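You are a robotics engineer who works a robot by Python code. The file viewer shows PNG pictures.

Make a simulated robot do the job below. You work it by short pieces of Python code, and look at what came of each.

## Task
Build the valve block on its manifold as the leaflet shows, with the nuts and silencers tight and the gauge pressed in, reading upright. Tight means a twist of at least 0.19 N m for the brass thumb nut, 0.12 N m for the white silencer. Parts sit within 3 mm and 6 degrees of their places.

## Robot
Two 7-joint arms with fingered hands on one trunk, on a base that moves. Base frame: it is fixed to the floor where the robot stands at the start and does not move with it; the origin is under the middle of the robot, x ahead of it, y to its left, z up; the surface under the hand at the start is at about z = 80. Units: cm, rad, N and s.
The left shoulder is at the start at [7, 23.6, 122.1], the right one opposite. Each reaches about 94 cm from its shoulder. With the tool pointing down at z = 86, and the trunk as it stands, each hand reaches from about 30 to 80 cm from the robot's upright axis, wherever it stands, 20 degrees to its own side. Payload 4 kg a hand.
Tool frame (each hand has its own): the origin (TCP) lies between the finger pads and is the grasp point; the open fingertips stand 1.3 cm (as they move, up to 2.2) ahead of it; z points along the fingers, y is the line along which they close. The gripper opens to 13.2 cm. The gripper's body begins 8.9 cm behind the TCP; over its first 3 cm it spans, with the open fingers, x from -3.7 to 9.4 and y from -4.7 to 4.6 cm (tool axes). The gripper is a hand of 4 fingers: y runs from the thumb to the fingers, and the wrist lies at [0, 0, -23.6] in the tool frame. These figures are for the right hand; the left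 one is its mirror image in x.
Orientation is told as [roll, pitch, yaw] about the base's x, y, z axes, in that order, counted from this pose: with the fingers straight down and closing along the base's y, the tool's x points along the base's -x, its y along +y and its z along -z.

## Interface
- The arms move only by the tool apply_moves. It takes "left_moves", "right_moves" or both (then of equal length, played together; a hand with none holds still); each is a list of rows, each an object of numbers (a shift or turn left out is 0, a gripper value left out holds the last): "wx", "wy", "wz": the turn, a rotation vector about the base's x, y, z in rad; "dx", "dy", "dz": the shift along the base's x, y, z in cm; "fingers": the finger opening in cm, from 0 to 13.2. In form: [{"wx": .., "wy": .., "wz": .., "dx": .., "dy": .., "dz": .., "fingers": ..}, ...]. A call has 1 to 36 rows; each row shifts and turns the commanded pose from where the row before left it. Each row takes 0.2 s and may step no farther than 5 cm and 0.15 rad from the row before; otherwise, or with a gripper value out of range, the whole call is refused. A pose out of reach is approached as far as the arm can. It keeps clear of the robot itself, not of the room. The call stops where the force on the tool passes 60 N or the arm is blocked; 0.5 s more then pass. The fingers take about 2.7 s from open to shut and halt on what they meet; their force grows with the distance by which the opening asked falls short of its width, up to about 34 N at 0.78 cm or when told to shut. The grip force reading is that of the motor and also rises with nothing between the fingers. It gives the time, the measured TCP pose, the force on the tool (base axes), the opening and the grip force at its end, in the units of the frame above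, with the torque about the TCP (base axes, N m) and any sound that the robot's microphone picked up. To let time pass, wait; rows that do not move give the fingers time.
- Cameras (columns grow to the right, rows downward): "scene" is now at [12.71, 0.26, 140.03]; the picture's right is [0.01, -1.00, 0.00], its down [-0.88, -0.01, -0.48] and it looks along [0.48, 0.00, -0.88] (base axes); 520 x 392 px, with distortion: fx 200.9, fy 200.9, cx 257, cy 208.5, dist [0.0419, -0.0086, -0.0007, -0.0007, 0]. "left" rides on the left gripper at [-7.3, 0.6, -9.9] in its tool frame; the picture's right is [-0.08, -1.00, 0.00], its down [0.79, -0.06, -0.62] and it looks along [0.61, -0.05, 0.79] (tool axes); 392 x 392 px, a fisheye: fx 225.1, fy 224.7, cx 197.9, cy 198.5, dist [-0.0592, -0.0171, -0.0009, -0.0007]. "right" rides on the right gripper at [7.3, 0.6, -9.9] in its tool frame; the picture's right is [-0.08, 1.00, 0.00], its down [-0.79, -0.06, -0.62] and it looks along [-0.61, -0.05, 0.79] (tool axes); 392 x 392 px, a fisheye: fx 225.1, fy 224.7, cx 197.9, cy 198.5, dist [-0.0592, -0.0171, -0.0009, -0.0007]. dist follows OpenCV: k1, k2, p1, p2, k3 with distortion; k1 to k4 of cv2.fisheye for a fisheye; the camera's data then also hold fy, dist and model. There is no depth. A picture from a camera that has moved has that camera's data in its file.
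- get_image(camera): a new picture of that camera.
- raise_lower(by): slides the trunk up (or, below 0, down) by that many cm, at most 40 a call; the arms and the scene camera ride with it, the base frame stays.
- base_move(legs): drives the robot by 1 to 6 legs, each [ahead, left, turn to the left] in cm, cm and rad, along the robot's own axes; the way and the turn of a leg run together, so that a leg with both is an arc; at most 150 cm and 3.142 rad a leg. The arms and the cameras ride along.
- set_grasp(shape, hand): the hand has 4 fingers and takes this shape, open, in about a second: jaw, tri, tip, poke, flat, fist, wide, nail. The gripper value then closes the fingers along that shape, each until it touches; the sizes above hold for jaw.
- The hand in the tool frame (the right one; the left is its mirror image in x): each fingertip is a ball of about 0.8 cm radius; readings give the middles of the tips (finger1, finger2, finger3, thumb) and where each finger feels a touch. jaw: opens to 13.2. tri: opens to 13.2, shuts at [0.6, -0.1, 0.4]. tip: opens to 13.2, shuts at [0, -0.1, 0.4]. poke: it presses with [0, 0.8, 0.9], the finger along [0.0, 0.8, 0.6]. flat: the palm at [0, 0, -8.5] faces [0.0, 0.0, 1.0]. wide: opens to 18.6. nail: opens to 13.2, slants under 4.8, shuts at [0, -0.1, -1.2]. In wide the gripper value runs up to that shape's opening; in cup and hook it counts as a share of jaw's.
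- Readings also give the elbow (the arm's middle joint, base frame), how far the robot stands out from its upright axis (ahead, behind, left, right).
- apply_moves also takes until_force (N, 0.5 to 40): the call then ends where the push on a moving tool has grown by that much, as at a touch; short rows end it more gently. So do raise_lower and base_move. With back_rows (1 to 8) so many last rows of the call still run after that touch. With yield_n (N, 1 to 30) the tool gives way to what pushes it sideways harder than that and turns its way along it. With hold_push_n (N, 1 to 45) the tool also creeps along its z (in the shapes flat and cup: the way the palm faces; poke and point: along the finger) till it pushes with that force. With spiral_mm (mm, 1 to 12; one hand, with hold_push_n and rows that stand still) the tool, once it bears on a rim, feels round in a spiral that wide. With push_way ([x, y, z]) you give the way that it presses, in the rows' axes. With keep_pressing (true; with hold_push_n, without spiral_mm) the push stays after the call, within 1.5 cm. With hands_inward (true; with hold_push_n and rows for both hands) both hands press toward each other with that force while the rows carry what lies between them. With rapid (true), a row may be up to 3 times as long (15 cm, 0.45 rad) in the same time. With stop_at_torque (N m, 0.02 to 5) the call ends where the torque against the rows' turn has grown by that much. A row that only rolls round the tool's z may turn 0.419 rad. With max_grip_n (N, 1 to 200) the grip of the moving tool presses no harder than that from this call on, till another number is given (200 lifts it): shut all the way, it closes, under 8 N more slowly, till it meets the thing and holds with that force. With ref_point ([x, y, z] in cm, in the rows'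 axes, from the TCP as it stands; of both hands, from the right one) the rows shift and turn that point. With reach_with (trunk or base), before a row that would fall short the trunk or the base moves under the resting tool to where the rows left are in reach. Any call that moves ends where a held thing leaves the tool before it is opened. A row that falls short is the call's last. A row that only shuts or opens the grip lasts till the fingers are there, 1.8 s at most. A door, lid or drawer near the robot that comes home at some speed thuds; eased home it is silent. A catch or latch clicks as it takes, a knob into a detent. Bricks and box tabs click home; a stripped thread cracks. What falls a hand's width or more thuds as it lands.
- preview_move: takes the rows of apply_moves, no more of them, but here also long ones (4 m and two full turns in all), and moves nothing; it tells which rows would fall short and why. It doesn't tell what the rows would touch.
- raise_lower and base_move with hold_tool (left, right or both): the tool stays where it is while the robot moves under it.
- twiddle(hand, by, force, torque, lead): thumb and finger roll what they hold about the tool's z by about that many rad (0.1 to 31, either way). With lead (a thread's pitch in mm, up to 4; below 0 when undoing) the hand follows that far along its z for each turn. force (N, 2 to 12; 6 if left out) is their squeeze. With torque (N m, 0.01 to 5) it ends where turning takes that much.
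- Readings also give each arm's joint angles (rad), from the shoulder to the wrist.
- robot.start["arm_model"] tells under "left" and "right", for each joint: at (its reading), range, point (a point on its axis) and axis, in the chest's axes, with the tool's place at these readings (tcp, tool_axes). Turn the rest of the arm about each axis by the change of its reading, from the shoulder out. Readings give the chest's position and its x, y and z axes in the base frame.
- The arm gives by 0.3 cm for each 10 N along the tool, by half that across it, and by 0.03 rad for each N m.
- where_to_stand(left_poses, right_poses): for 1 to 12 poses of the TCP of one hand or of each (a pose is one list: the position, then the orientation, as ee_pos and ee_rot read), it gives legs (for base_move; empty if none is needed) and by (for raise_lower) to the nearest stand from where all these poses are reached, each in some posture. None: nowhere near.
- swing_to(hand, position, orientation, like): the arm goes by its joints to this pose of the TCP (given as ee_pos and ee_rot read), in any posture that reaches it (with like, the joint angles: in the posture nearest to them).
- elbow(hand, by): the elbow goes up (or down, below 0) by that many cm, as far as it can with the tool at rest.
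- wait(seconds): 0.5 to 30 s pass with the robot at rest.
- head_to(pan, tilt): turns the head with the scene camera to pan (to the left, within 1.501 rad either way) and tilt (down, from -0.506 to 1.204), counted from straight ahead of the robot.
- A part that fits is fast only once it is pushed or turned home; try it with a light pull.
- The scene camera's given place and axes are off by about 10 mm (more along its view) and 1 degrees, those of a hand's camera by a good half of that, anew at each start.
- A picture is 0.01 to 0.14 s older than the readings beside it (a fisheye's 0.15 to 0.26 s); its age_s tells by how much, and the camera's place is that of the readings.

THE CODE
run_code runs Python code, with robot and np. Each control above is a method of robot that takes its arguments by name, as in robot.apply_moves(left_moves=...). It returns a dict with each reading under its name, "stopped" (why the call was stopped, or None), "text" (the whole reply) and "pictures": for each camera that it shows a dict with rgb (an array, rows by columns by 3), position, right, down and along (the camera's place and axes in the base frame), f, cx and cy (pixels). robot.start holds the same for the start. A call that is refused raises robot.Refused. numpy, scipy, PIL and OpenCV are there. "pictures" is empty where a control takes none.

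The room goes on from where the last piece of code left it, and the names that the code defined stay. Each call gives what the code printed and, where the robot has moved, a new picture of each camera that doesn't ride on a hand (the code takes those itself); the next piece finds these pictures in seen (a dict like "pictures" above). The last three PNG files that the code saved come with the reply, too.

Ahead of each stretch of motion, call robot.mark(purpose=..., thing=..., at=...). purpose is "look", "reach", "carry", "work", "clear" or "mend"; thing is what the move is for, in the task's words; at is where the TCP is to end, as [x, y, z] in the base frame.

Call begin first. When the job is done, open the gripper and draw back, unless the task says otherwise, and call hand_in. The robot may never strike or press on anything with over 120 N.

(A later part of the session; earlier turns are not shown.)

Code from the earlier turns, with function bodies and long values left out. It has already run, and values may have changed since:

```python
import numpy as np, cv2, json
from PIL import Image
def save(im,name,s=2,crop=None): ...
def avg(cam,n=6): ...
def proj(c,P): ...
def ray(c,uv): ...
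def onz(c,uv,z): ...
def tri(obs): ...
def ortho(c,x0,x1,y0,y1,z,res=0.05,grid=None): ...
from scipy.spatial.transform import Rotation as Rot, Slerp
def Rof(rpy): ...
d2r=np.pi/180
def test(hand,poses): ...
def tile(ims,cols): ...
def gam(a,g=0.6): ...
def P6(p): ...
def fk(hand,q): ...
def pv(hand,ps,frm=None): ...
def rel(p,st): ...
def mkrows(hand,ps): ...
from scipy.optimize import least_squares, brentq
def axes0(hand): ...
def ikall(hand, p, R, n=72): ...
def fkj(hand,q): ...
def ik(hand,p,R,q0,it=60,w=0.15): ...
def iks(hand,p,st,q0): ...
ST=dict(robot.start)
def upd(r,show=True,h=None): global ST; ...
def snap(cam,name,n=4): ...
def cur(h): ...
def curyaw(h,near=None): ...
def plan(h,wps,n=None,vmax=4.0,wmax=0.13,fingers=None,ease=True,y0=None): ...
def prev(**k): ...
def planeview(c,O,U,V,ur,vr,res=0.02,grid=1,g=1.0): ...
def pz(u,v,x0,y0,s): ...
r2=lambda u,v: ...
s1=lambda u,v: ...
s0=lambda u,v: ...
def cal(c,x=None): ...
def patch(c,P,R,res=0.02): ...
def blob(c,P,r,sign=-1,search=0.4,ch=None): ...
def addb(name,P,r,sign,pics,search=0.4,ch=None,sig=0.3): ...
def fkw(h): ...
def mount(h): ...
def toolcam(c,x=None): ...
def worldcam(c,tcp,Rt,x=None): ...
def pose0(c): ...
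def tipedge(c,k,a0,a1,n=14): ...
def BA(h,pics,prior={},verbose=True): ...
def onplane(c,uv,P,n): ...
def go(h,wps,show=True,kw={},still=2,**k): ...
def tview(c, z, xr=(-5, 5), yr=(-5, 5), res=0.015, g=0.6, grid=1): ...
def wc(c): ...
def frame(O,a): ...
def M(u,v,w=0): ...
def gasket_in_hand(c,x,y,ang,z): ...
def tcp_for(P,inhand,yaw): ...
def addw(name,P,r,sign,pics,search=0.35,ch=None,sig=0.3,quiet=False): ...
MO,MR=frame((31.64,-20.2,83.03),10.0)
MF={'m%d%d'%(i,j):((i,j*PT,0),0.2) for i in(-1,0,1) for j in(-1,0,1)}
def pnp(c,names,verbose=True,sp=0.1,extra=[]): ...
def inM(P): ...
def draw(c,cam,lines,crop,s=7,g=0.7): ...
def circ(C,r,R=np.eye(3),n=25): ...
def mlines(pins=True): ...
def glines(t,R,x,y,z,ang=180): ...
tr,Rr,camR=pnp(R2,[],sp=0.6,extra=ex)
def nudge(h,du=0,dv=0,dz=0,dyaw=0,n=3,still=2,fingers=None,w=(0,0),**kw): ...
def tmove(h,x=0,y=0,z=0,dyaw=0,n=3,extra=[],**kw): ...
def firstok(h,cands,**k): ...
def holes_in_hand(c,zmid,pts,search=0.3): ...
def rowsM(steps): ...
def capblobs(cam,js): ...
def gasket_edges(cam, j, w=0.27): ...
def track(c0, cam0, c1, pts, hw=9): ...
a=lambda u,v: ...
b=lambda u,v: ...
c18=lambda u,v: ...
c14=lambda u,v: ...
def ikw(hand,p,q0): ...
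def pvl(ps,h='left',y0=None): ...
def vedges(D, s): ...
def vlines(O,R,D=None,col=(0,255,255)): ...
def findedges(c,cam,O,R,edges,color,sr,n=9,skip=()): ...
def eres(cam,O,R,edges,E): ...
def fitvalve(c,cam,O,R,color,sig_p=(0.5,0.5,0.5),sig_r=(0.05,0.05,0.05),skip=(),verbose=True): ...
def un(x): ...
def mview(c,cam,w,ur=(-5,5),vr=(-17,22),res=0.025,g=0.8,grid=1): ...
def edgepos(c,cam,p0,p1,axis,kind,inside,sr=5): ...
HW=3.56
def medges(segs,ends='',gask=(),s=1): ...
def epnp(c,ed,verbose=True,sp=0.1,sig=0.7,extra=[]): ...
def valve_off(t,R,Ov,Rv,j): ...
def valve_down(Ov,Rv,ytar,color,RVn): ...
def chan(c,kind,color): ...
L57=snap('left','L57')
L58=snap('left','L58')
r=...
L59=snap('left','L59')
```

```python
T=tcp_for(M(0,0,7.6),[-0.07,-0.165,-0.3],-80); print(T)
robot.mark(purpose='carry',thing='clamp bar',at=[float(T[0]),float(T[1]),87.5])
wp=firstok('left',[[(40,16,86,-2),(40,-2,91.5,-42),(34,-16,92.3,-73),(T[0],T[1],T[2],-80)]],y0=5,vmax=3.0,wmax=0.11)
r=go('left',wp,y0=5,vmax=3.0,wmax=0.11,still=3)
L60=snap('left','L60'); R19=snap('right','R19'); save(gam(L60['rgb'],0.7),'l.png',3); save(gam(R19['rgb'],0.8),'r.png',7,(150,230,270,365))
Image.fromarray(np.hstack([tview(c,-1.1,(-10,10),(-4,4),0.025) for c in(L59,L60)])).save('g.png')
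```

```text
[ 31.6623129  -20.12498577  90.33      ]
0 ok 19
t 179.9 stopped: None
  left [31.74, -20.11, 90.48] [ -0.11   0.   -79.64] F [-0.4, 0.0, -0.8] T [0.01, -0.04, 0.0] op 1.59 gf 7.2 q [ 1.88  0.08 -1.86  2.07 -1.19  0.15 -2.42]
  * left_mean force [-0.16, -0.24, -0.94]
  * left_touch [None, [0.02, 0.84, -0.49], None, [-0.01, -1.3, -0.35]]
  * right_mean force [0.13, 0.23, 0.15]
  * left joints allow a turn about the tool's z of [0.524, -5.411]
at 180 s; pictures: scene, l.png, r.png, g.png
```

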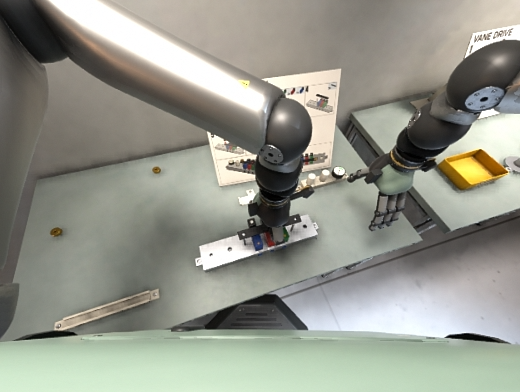

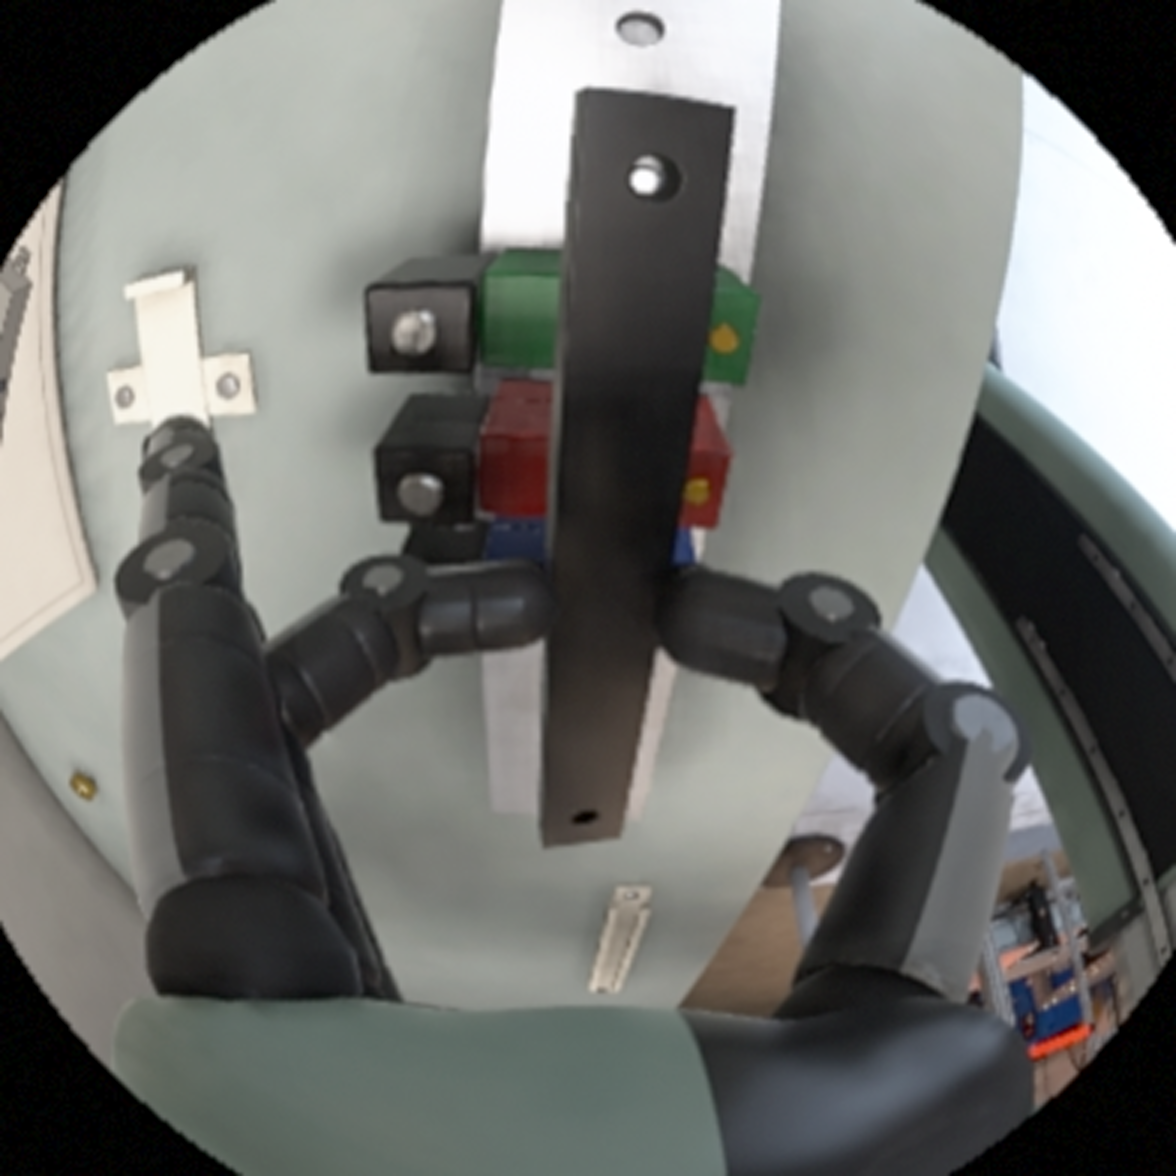

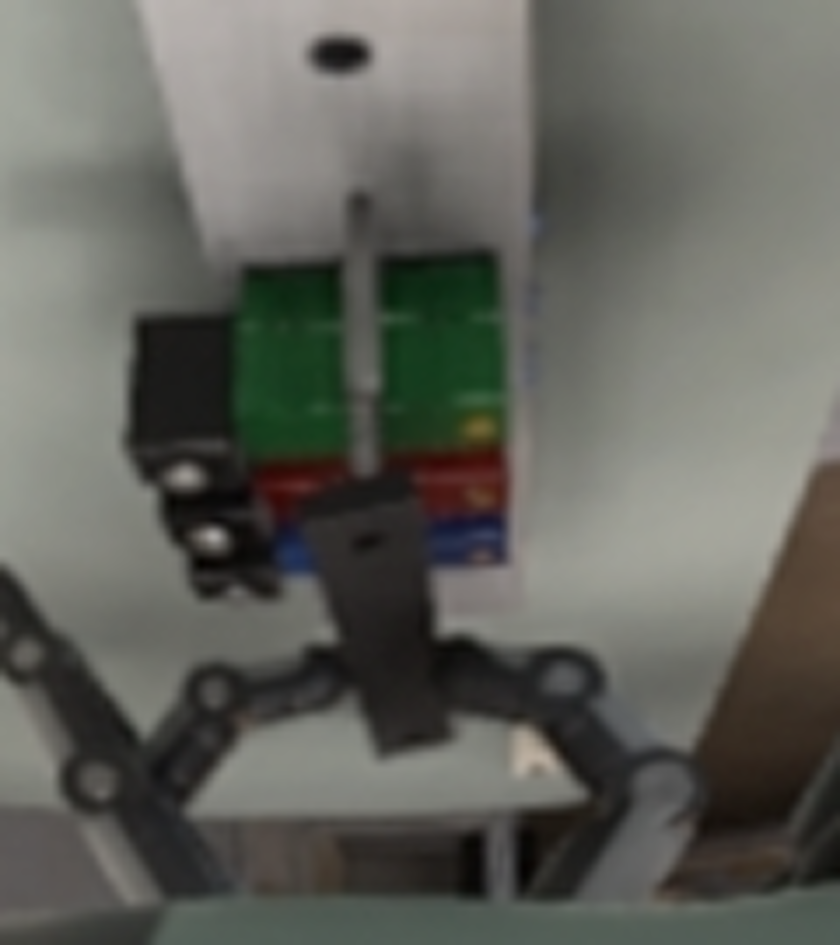

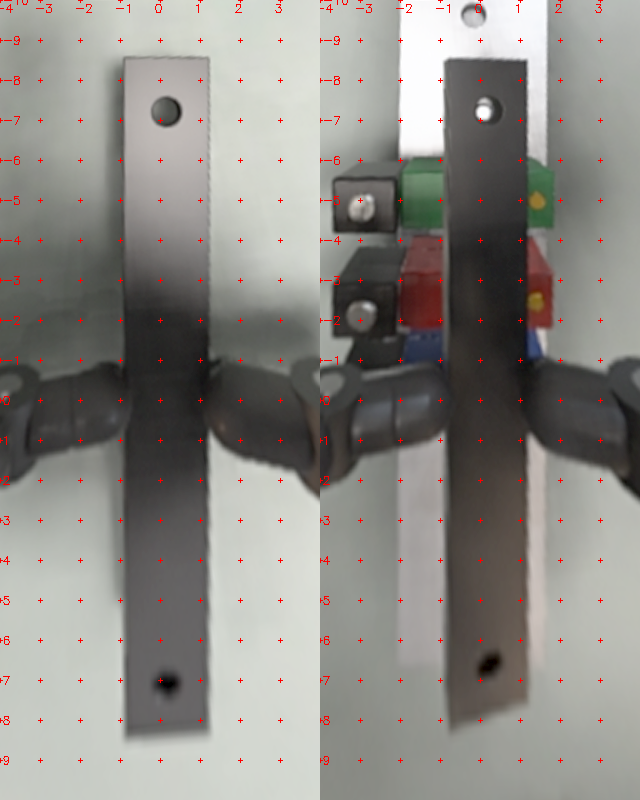

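```python
BL,BW,BT,BH=8.5,1.09,0.78,7.18
def blines(O,R,col=(0,255,255)):
    out=[]
    for z in(0,BT): out.append([(-BL,-BW,z),(BL,-BW,z),(BL,BW,z),(-BL,BW,z),(-BL,-BW,z)])
    for x in(-BL,BL):
        for y in(-BW,BW): out.append([(x,y,0),(x,y,BT)])
    res=[(O+np.concatenate([np.linspace(p,q,20) for p,q in zip(np.array(l,float)[:-1],np.array(l,float)[1:])])@R.T,col) for l in out]
    return res+[(circ(O+R@[s*BH,0,z],0.38,R),col) for s in(-1,1) for z in(0,BT)]
RBAR=np.diag([1.,-1,-1])
def fitbar(c,O,R,pts):
    tc=toolcam(c); f=lambda x:np.r_[np.concatenate([(proj(tc,O+x[:3]+R@Rot.from_rotvec(x[3:]).as_matrix()@np.array(P,float))[0]-uv)/s for P,uv,s in pts]),x[:3]/1,x[3:]/0.5]
    s=least_squares(f,np.zeros(6)); x=s.x; print(x.round(3),(x[3:]/d2r).round(1),s.fun[:-6].round(1)); return O+x[:3],R@Rot.from_rotvec(x[3:]).as_matrix()
O0=np.array([-0.07,-0.165,-0.32])
a1=draw(L60,toolcam(L60),[],np.array([180,20,260,90]),10,0.6); a2=draw(L60,toolcam(L60),[],np.array([160,225,240,295]),10,0.6)
Image.fromarray(np.hstack([a1,a2])).save('l.png')
Image.fromarray(draw(R19,camR,[],np.array([180,280,230,345]),14,0.5)).save('r.png')
Image.fromarray(np.hstack([draw(L59,toolcam(L59),blines(O0,RBAR),np.array([180,20,260,90]),7,0.6),draw(L59,toolcam(L59),blines(O0,RBAR),np.array([160,225,240,295]),7,0.6)])).save('g.png')
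```

```text
at 180 s; pictures: l.png, r.png, g.png
```

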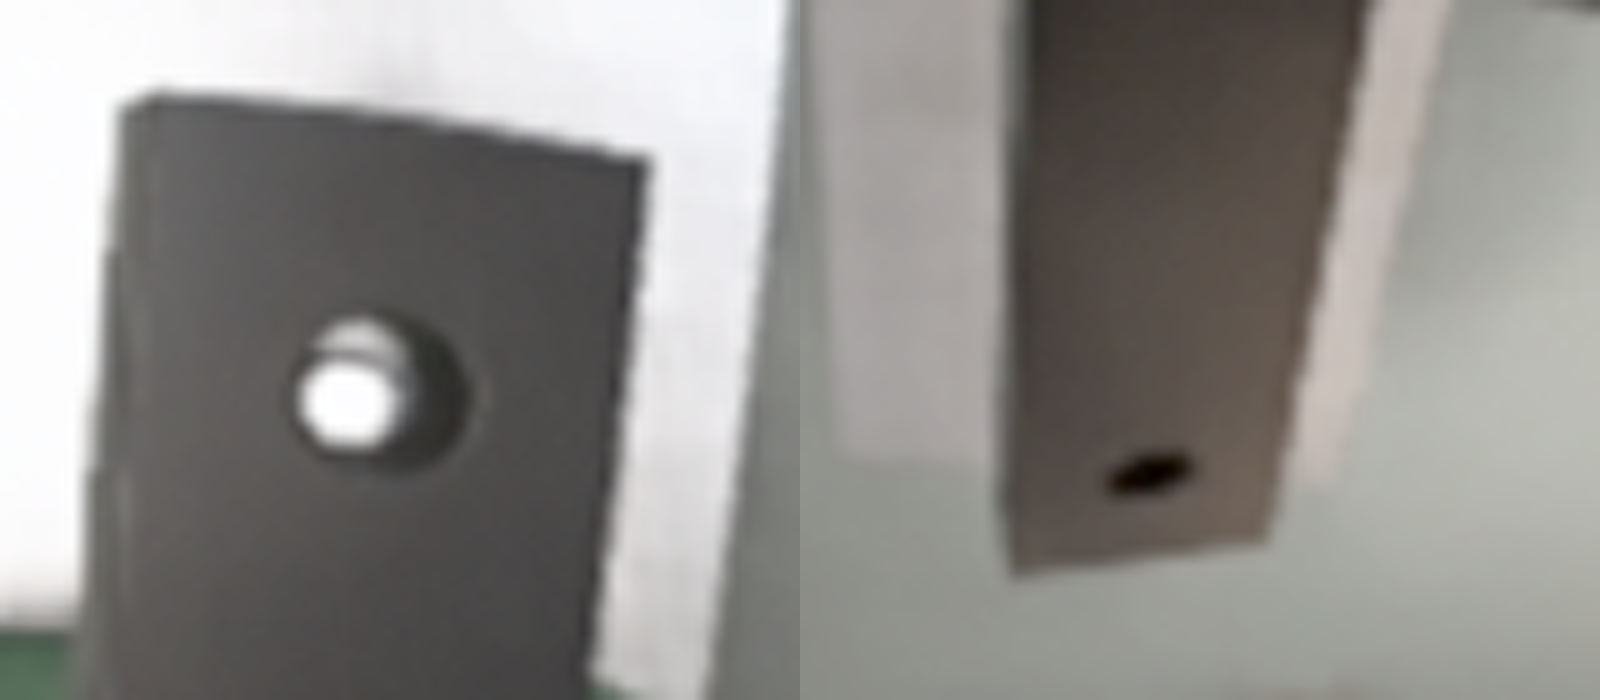

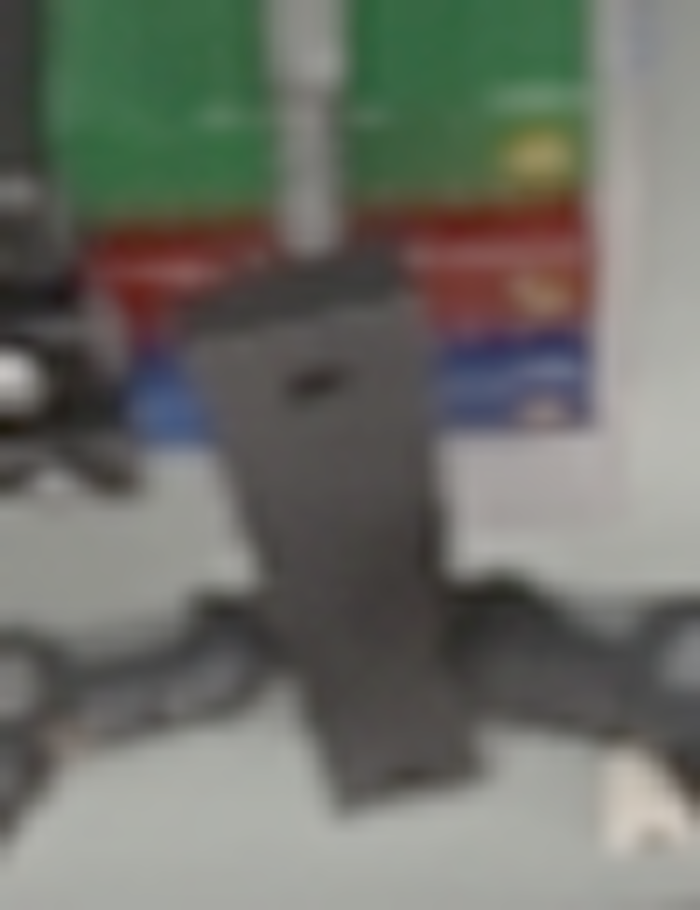

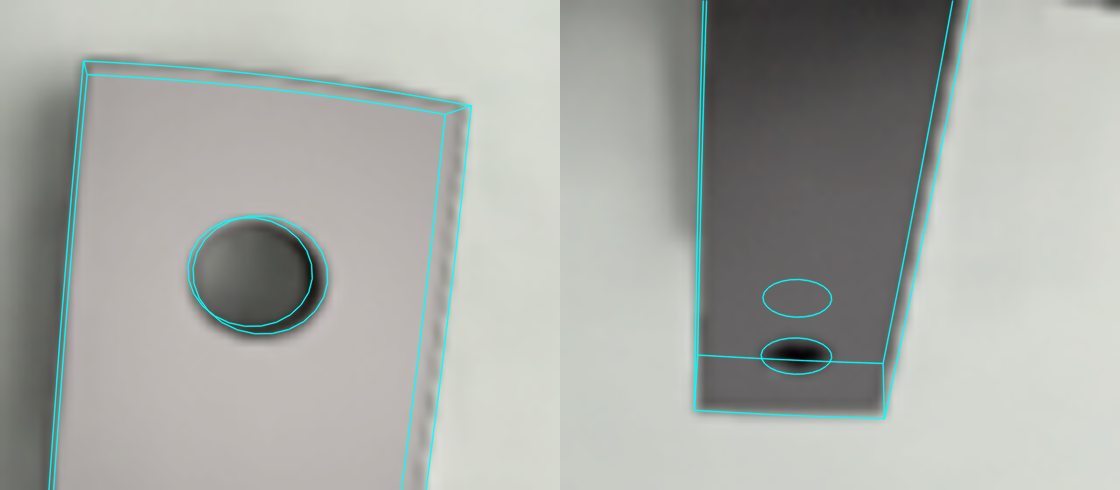

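```python
import inspect
L61=snap('left','L61'); R61=snap('right','R61'); S61=snap('scene','S61')
save(gam(L61['rgb'],0.7),'a.png',3); save(gam(R61['rgb'],0.7),'b.png',3)
print(ST['left_ee_pos'],ST['left_ee_rot'],ST['left_fingertips'],ST.get('left_finger_touch'),ST['left_opening'],ST['left_gripper_force'])
print([k for k in ST]); print(O0,RBAR)
```

```text
[31.74, -20.11, 90.48] [-0.002, 0.0, -1.39] [[-2.27, 8.45, 0.14], [-0.04, 1.5, -1.12], [2.31, 8.45, 0.22], [-0.05, -1.86, -1.34]] None 1.59 7.2
['stopped', 'text', 't', 'left_ee_pos', 'left_ee_rot', 'left_wrist_force', 'left_ft_torque', 'left_opening', 'left_gripper_force', 'left_shape', 'left_fingertips', 'left_joint angles', 'left_elbow', 'right_ee_pos', 'right_ee_rot', 'right_wrist_force', 'right_ft_torque', 'right_opening', 'right_gripper_force', 'right_shape', 'right_fingertips', 'right_joint angles', 'right_elbow', 'trunk travel left (down, up)', 'robot x, y, heading', 'stands out', 'chest position', 'chest axes', 'head pan, tilt', 'pictures', 'arm_model', "left joints allow a turn about the tool's z of", "right joints allow a turn about the tool's z of", 'left_mean force', 'right_mean force', 'left_touch', 'stopped in row 7 (left hand)', 'stopped in row 4 (left hand)', 'stopped in row 6 (left hand)', 'stopped in row 8 (left hand)', 'stopped in row 11 (left hand)', 'stopped in row 12 (left hand)', 'stopped in row 13 (left hand)']
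[-0.07  -0.165 -0.32 ] [[ 1.  0.  0.]
 [ 0. -1.  0.]
 [ 0.  0. -1.]]
at 180 s; pictures: a.png, b.png
```

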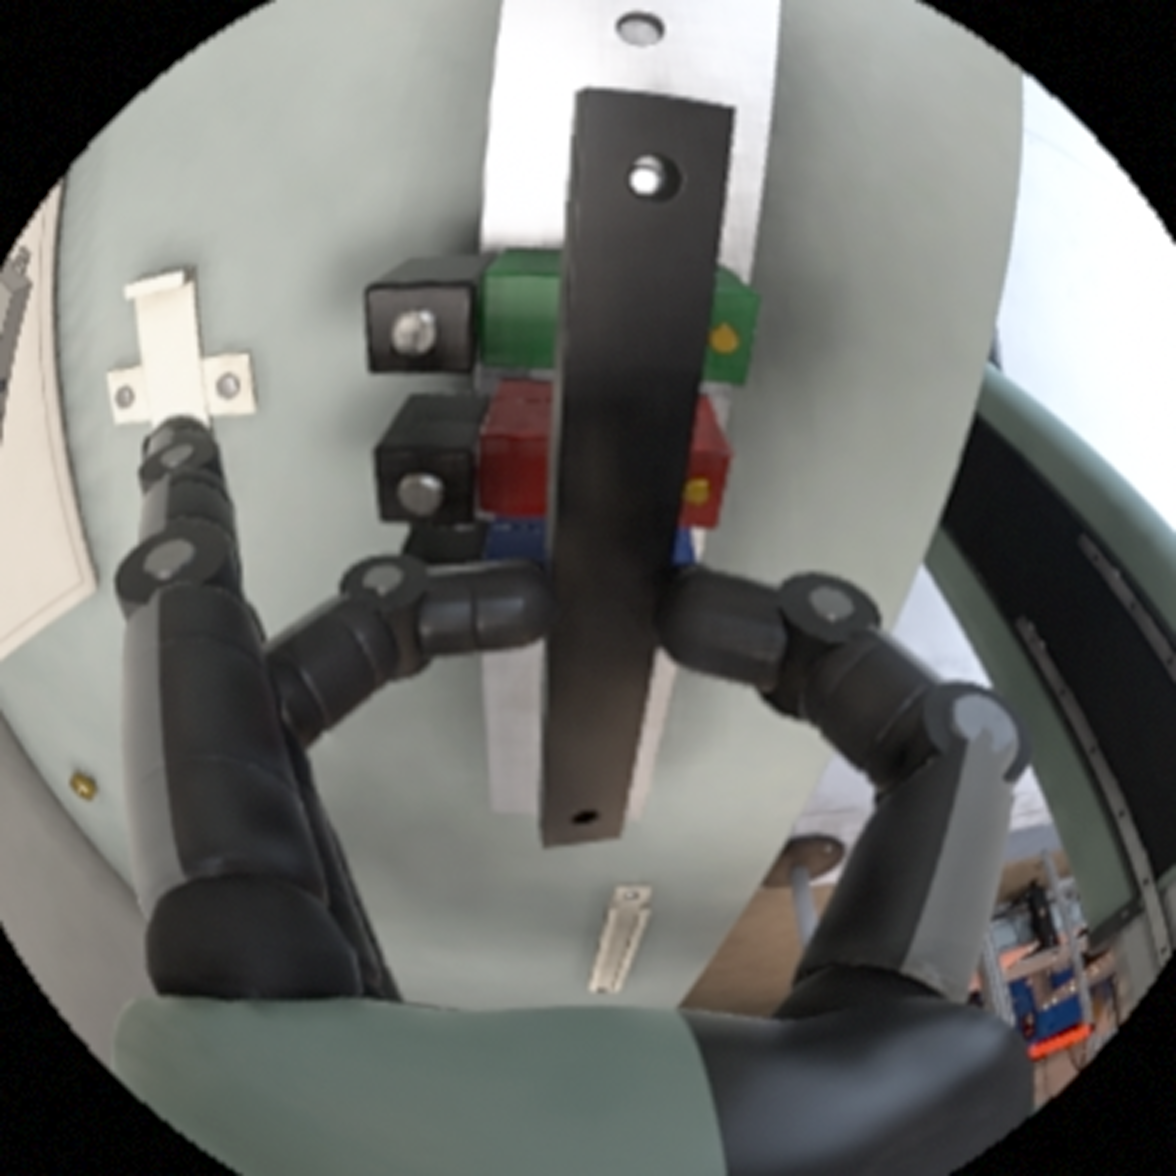

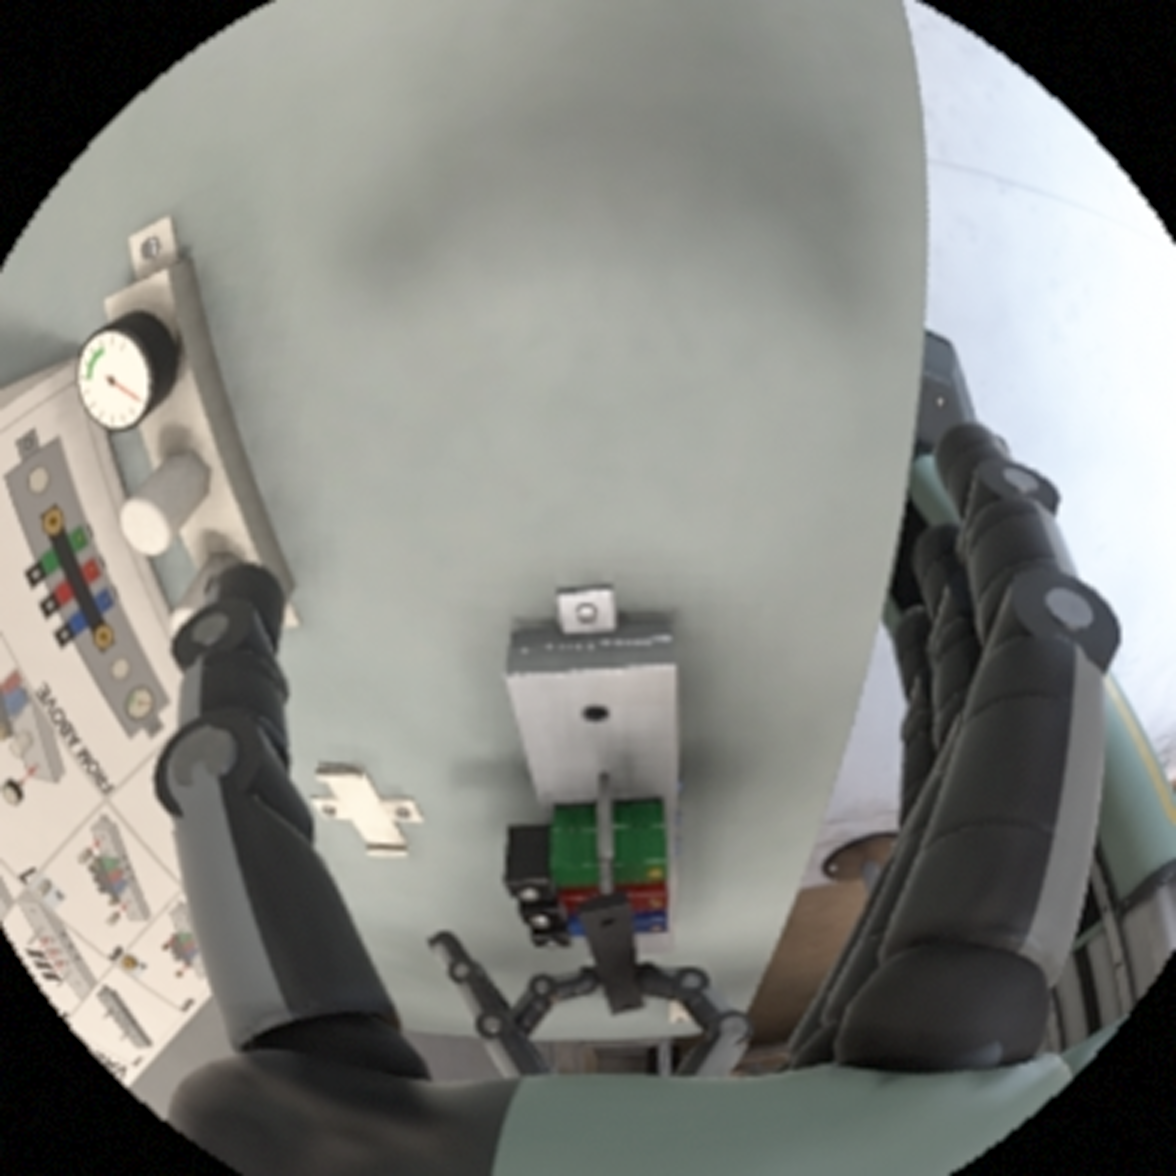

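```python
pts=[((-BL,-BW,BT),pz(160,90,180,20,10),0.5),((-BL,BW,BT),pz(655,157,180,20,10),0.5),((-BL,-BW,0),pz(120,105,180,20,10),1.0),((-BH,0,BT),pz(385,393,180,20,10),0.5),
((BL,-BW,BT),pz(215,578,160,225,10),0.5),((BL,BW,BT),pz(470,542,160,225,10),0.5),((BH,0,BT),pz(350,473,160,225,10),0.5)]
pts=[(P,np.array(uv),s) for P,uv,s in pts]
Ob,Rb=fitbar(L61,O0,RBAR,pts)
tc=toolcam(L61)
a=draw(L61,tc,blines(Ob,Rb),(175,15,265,105),9,0.55); b=draw(L61,tc,blines(Ob,Rb),(155,200,245,290),9,0.55)
Image.fromarray(np.hstack([a,b])).save('a.png')
```

```text
[-0.012  0.068  0.378 -0.233 -0.011 -0.001] [-13.3  -0.6  -0.1] [-0.9  0.   0.2  1.1 -0.4  0.3  0.9 -1.1 -1.1  0.3  0.4 -0.4  0.6  0.1]
at 180 s; pictures: a.png
```

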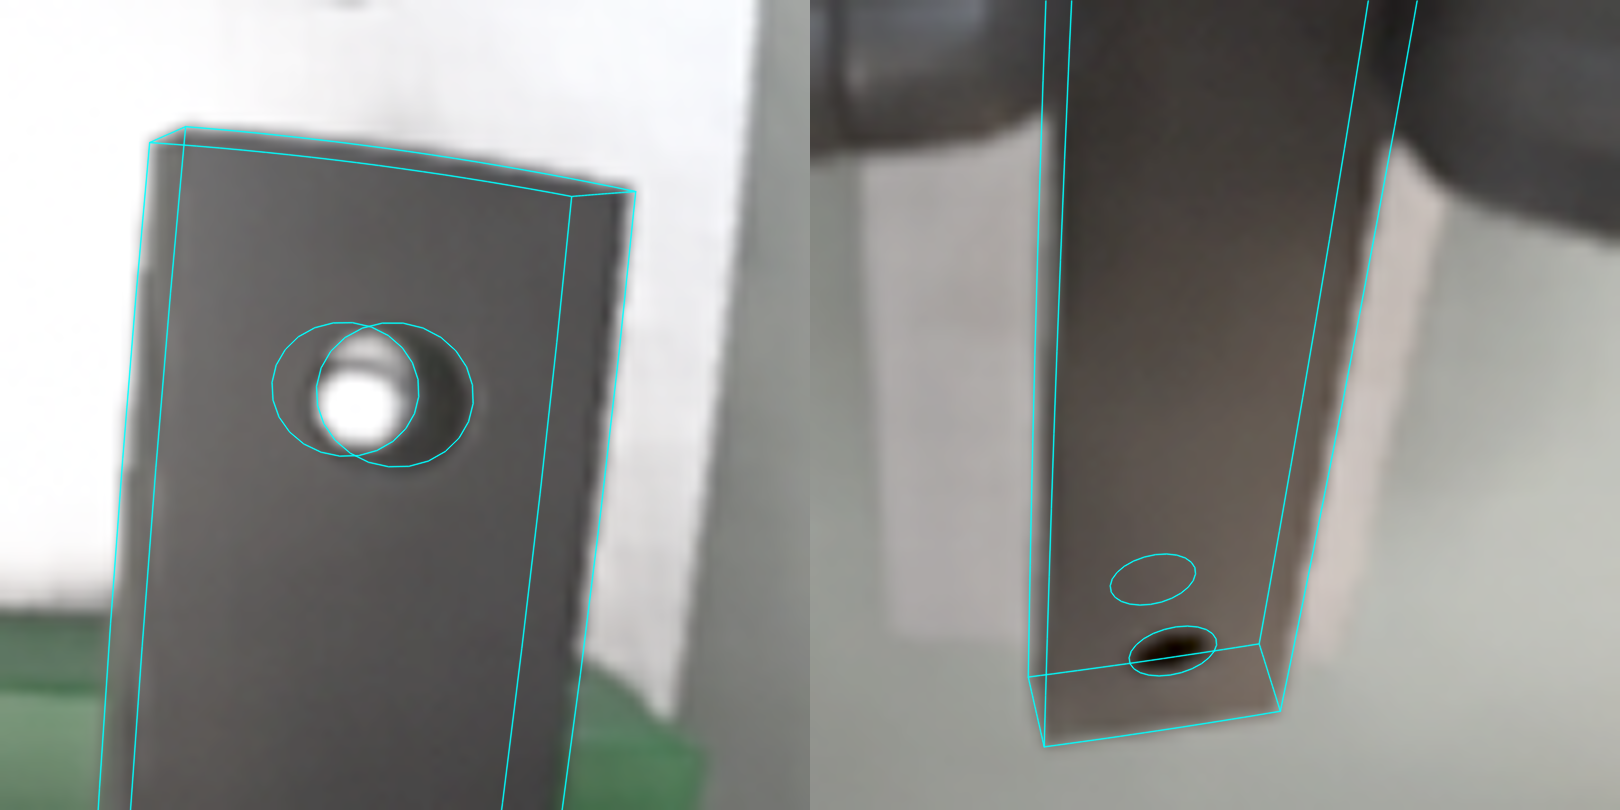

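```python
print(MF)
c=L61
cam0=wc(c)
uvh,Q,sc=blob(cam0,M(0,-11.78,0),0.55,-1,0.6); print(inM(Q),uvh,sc)
stud=np.array(pz(350,403,180,20,10))
t,R,cam=epnp(c,medges([(-12,-6.5),(13,18.5)]),extra=[(M(0,-11.78,0),uvh,0.5),(M(0,-7.2,6.65),stud,1.0)])
def barinfo(t,R,Ob,Rb):
    for s in(-1,1):
        print('hole',s,'bottom',inM(t+R@(Ob+Rb@[s*BH,0,0]))[0].round(2),'top',inM(t+R@(Ob+Rb@[s*BH,0,BT]))[0].round(2))
    Rm=MR.T@R@Rb; print('bar axes in M: x',Rm[:,0].round(3),'z',Rm[:,2].round(3))
barinfo(t,R,Ob,Rb)
print('raw'); barinfo(*pose0(c),Ob,Rb)
L=[(circ(M(0,-11.78,0),.55),(255,0,0)),(circ(M(0,-7.2,6.65),.28),(255,0,0)),(circ(M(0,7.2,6.65),.28),(255,0,0))]+[(np.linspace(M(s*HW,-14.48,0),M(s*HW,19.8,0),60),(255,0,0)) for s in(-1,1)]+[(np.linspace(M(-HW,19.8,0),M(HW,19.8,0),20),(255,0,0))]
a=draw(c,cam,L,(150,0,270,100),7,0.8); b=draw(c,cam,L,(140,190,260,290),7,0.6)
Image.fromarray(np.hstack([a,b])).save('a.png')
Lb=[(t+l@R.T,col) for l,col in blines(Ob,Rb)]
L2=[(np.linspace(M(0,s*7.2,0),M(0,s*7.2,6.65),20),(255,0,0)) for s in(-1,1)]
a=draw(R61,camR,[],(165,245,245,345),9,0.55); b=draw(R61,camR,Lb+L2,(165,245,245,345),9,0.55)
Image.fromarray(np.hstack([a,b])).save('b.png')
```

```text
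{'m-1-1': ((-0.91, -3.785, 0), 0.2), 'm-10': ((-0.91, 0.0, 0), 0.2), 'm-11': ((-0.91, 3.785, 0), 0.2), 'm0-1': ((0.09, -3.785, 0), 0.2), 'm00': ((0.09, 0.0, 0), 0.2), 'm01': ((0.09, 3.785, 0), 0.2), 'm1-1': ((1.09, -3.785, 0), 0.2), 'm10': ((1.09, 0.0, 0), 0.2), 'm11': ((1.09, 3.785, 0), 0.2), 'sil1': ((0, 11.72, 0), 0.55), 'sil2': ((0, -11.8, 0), 0.55), 'gh': ((0, 17.0, 0), 0.4)}
[[ -0.1424421  -11.87053007   0.        ]] [215.57058186   7.60449179] 27.562897
epnp d [-0.02  0.01  0.05] [0.01 0.03 0.08] [(0, -0.0), (1, -0.1), (2, -0.1), (3, -0.0)]
hole -1 bottom [ 0.13 -7.24  7.33] top [-0.05 -7.25  8.09]
hole 1 bottom [0.07 7.12 7.49] top [-0.11  7.11  8.25]
bar axes in M: x [-0.004  1.     0.011] z [-0.227 -0.012  0.974]
raw
hole -1 bottom [ 0.16 -7.25  7.28] top [-0.02 -7.26  8.04]
hole 1 bottom [0.08 7.11 7.44] top [-0.1  7.1  8.2]
bar axes in M: x [-0.006  1.     0.011] z [-0.228 -0.012  0.974]
at 180 s; pictures: a.png, b.png
```

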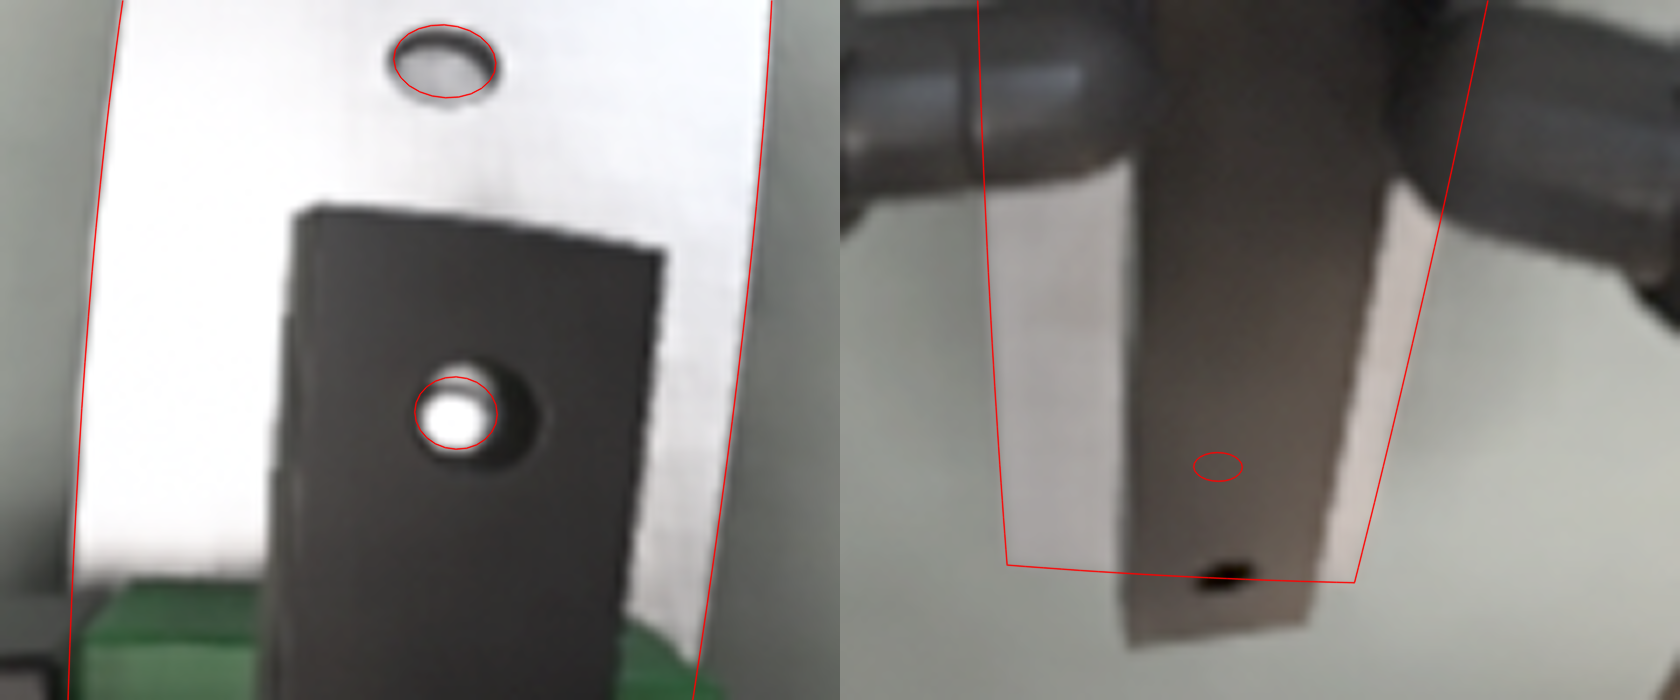

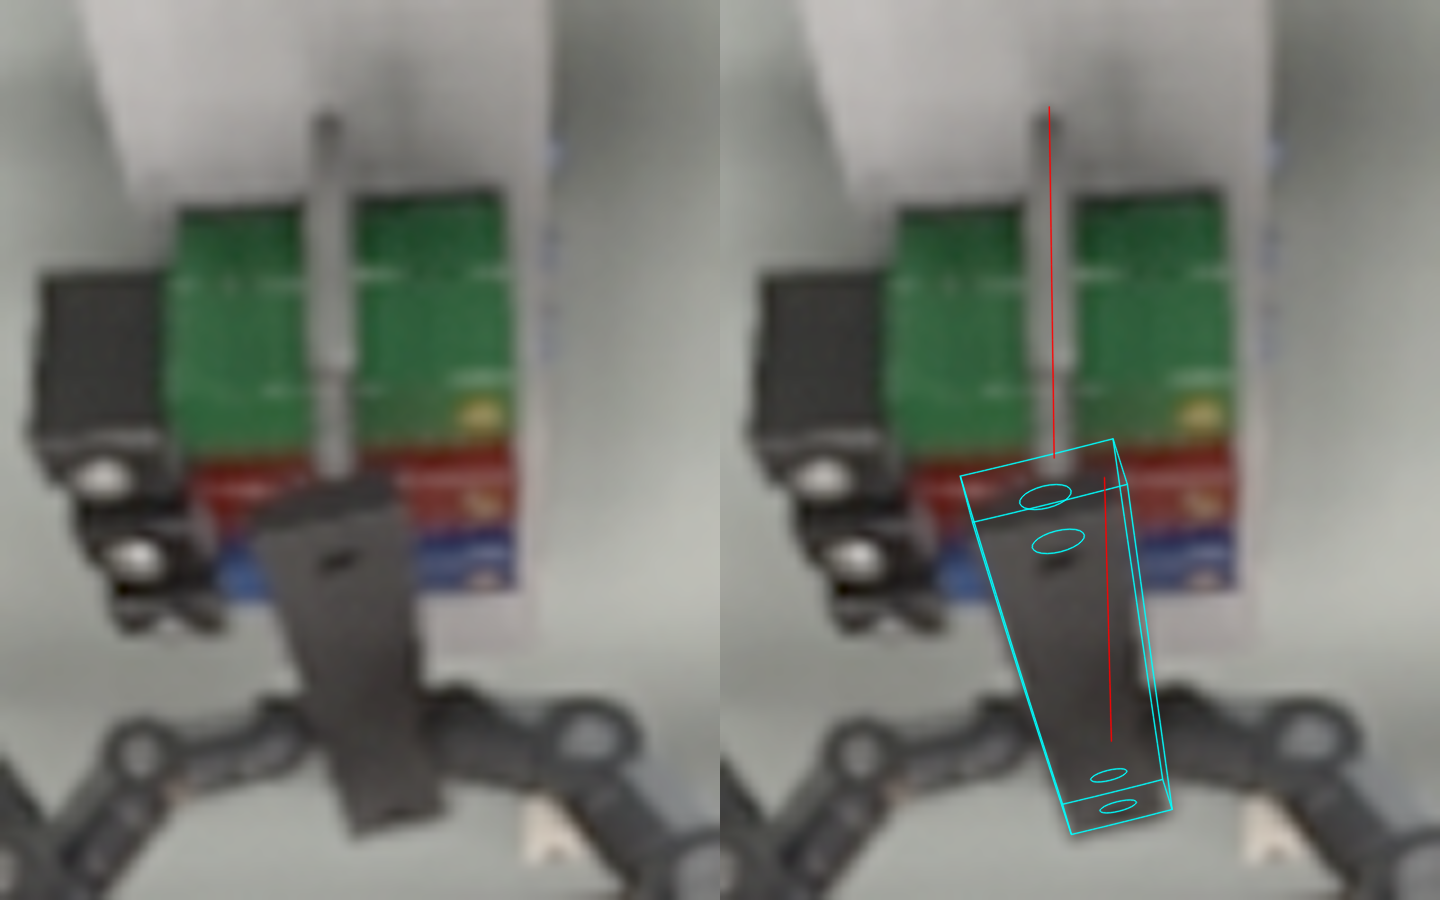

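```python
t0,R0=cur('left')
ref=R0@Ob
robot.mark(purpose='carry',thing='clamp bar',at=[float(x) for x in M(0,0,5.4)])
r=nudge('left',du=-0.1,dv=0.06,dz=-0.25,dyaw=-0.25,w=(-0.6,13.0),n=6,still=3,ref_point=[float(x) for x in ref])
print(r['left_touch'],r['left_fingertips'])
L62=snap('left','L62'); R62=snap('right','R62')
c=L62; tc=toolcam(c)
a=draw(c,tc,blines(Ob,Rb),(175,15,265,105),9,0.55); b=draw(c,tc,blines(Ob,Rb),(155,200,245,290),9,0.55)
Image.fromarray(np.hstack([a,b])).save('a.png')
barinfo(*pose0(c),Ob,Rb)
save(gam(c['rgb'],0.7),'c.png',3)
Image.fromarray(draw(R62,camR,[],(150,245,250,345),9,0.55)).save('b.png')
```

```text
t 181.8 stopped: None
  left [31.5, -19.99, 90.25] [-13.06  -0.86 -79.81] F [1.2, 1.1, -0.7] T [-0.01, 0.0, 0.01] op 1.59 gf 6.8 q [ 1.82  0.19 -1.87  1.98 -1.11  0.31 -2.59]
  * left_mean force [-0.12, -0.24, -0.75]
  * left_touch [None, [-0.01, 0.88, -0.56], None, [-0.01, -1.26, -0.41]]
  * right_mean force [0.22, 0.01, 0.25]
  * left joints allow a turn about the tool's z of [0.524, -5.585]
[None, [-0.01, 0.88, -0.56], None, [-0.01, -1.26, -0.41]] [[-2.27, 8.45, 0.14], [-0.04, 1.5, -1.12], [2.31, 8.45, 0.22], [-0.05, -1.86, -1.34]]
hole -1 bottom [-0.16 -7.04  7.18] top [-0.17 -7.04  7.96]
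hole 1 bottom [-0.16  7.32  7.1 ] top [-0.16  7.32  7.88]
bar axes in M: x [ 0.     1.    -0.005] z [-0.004  0.005  1.   ]
at 182 s; pictures: scene, a.png, c.png, b.png
```

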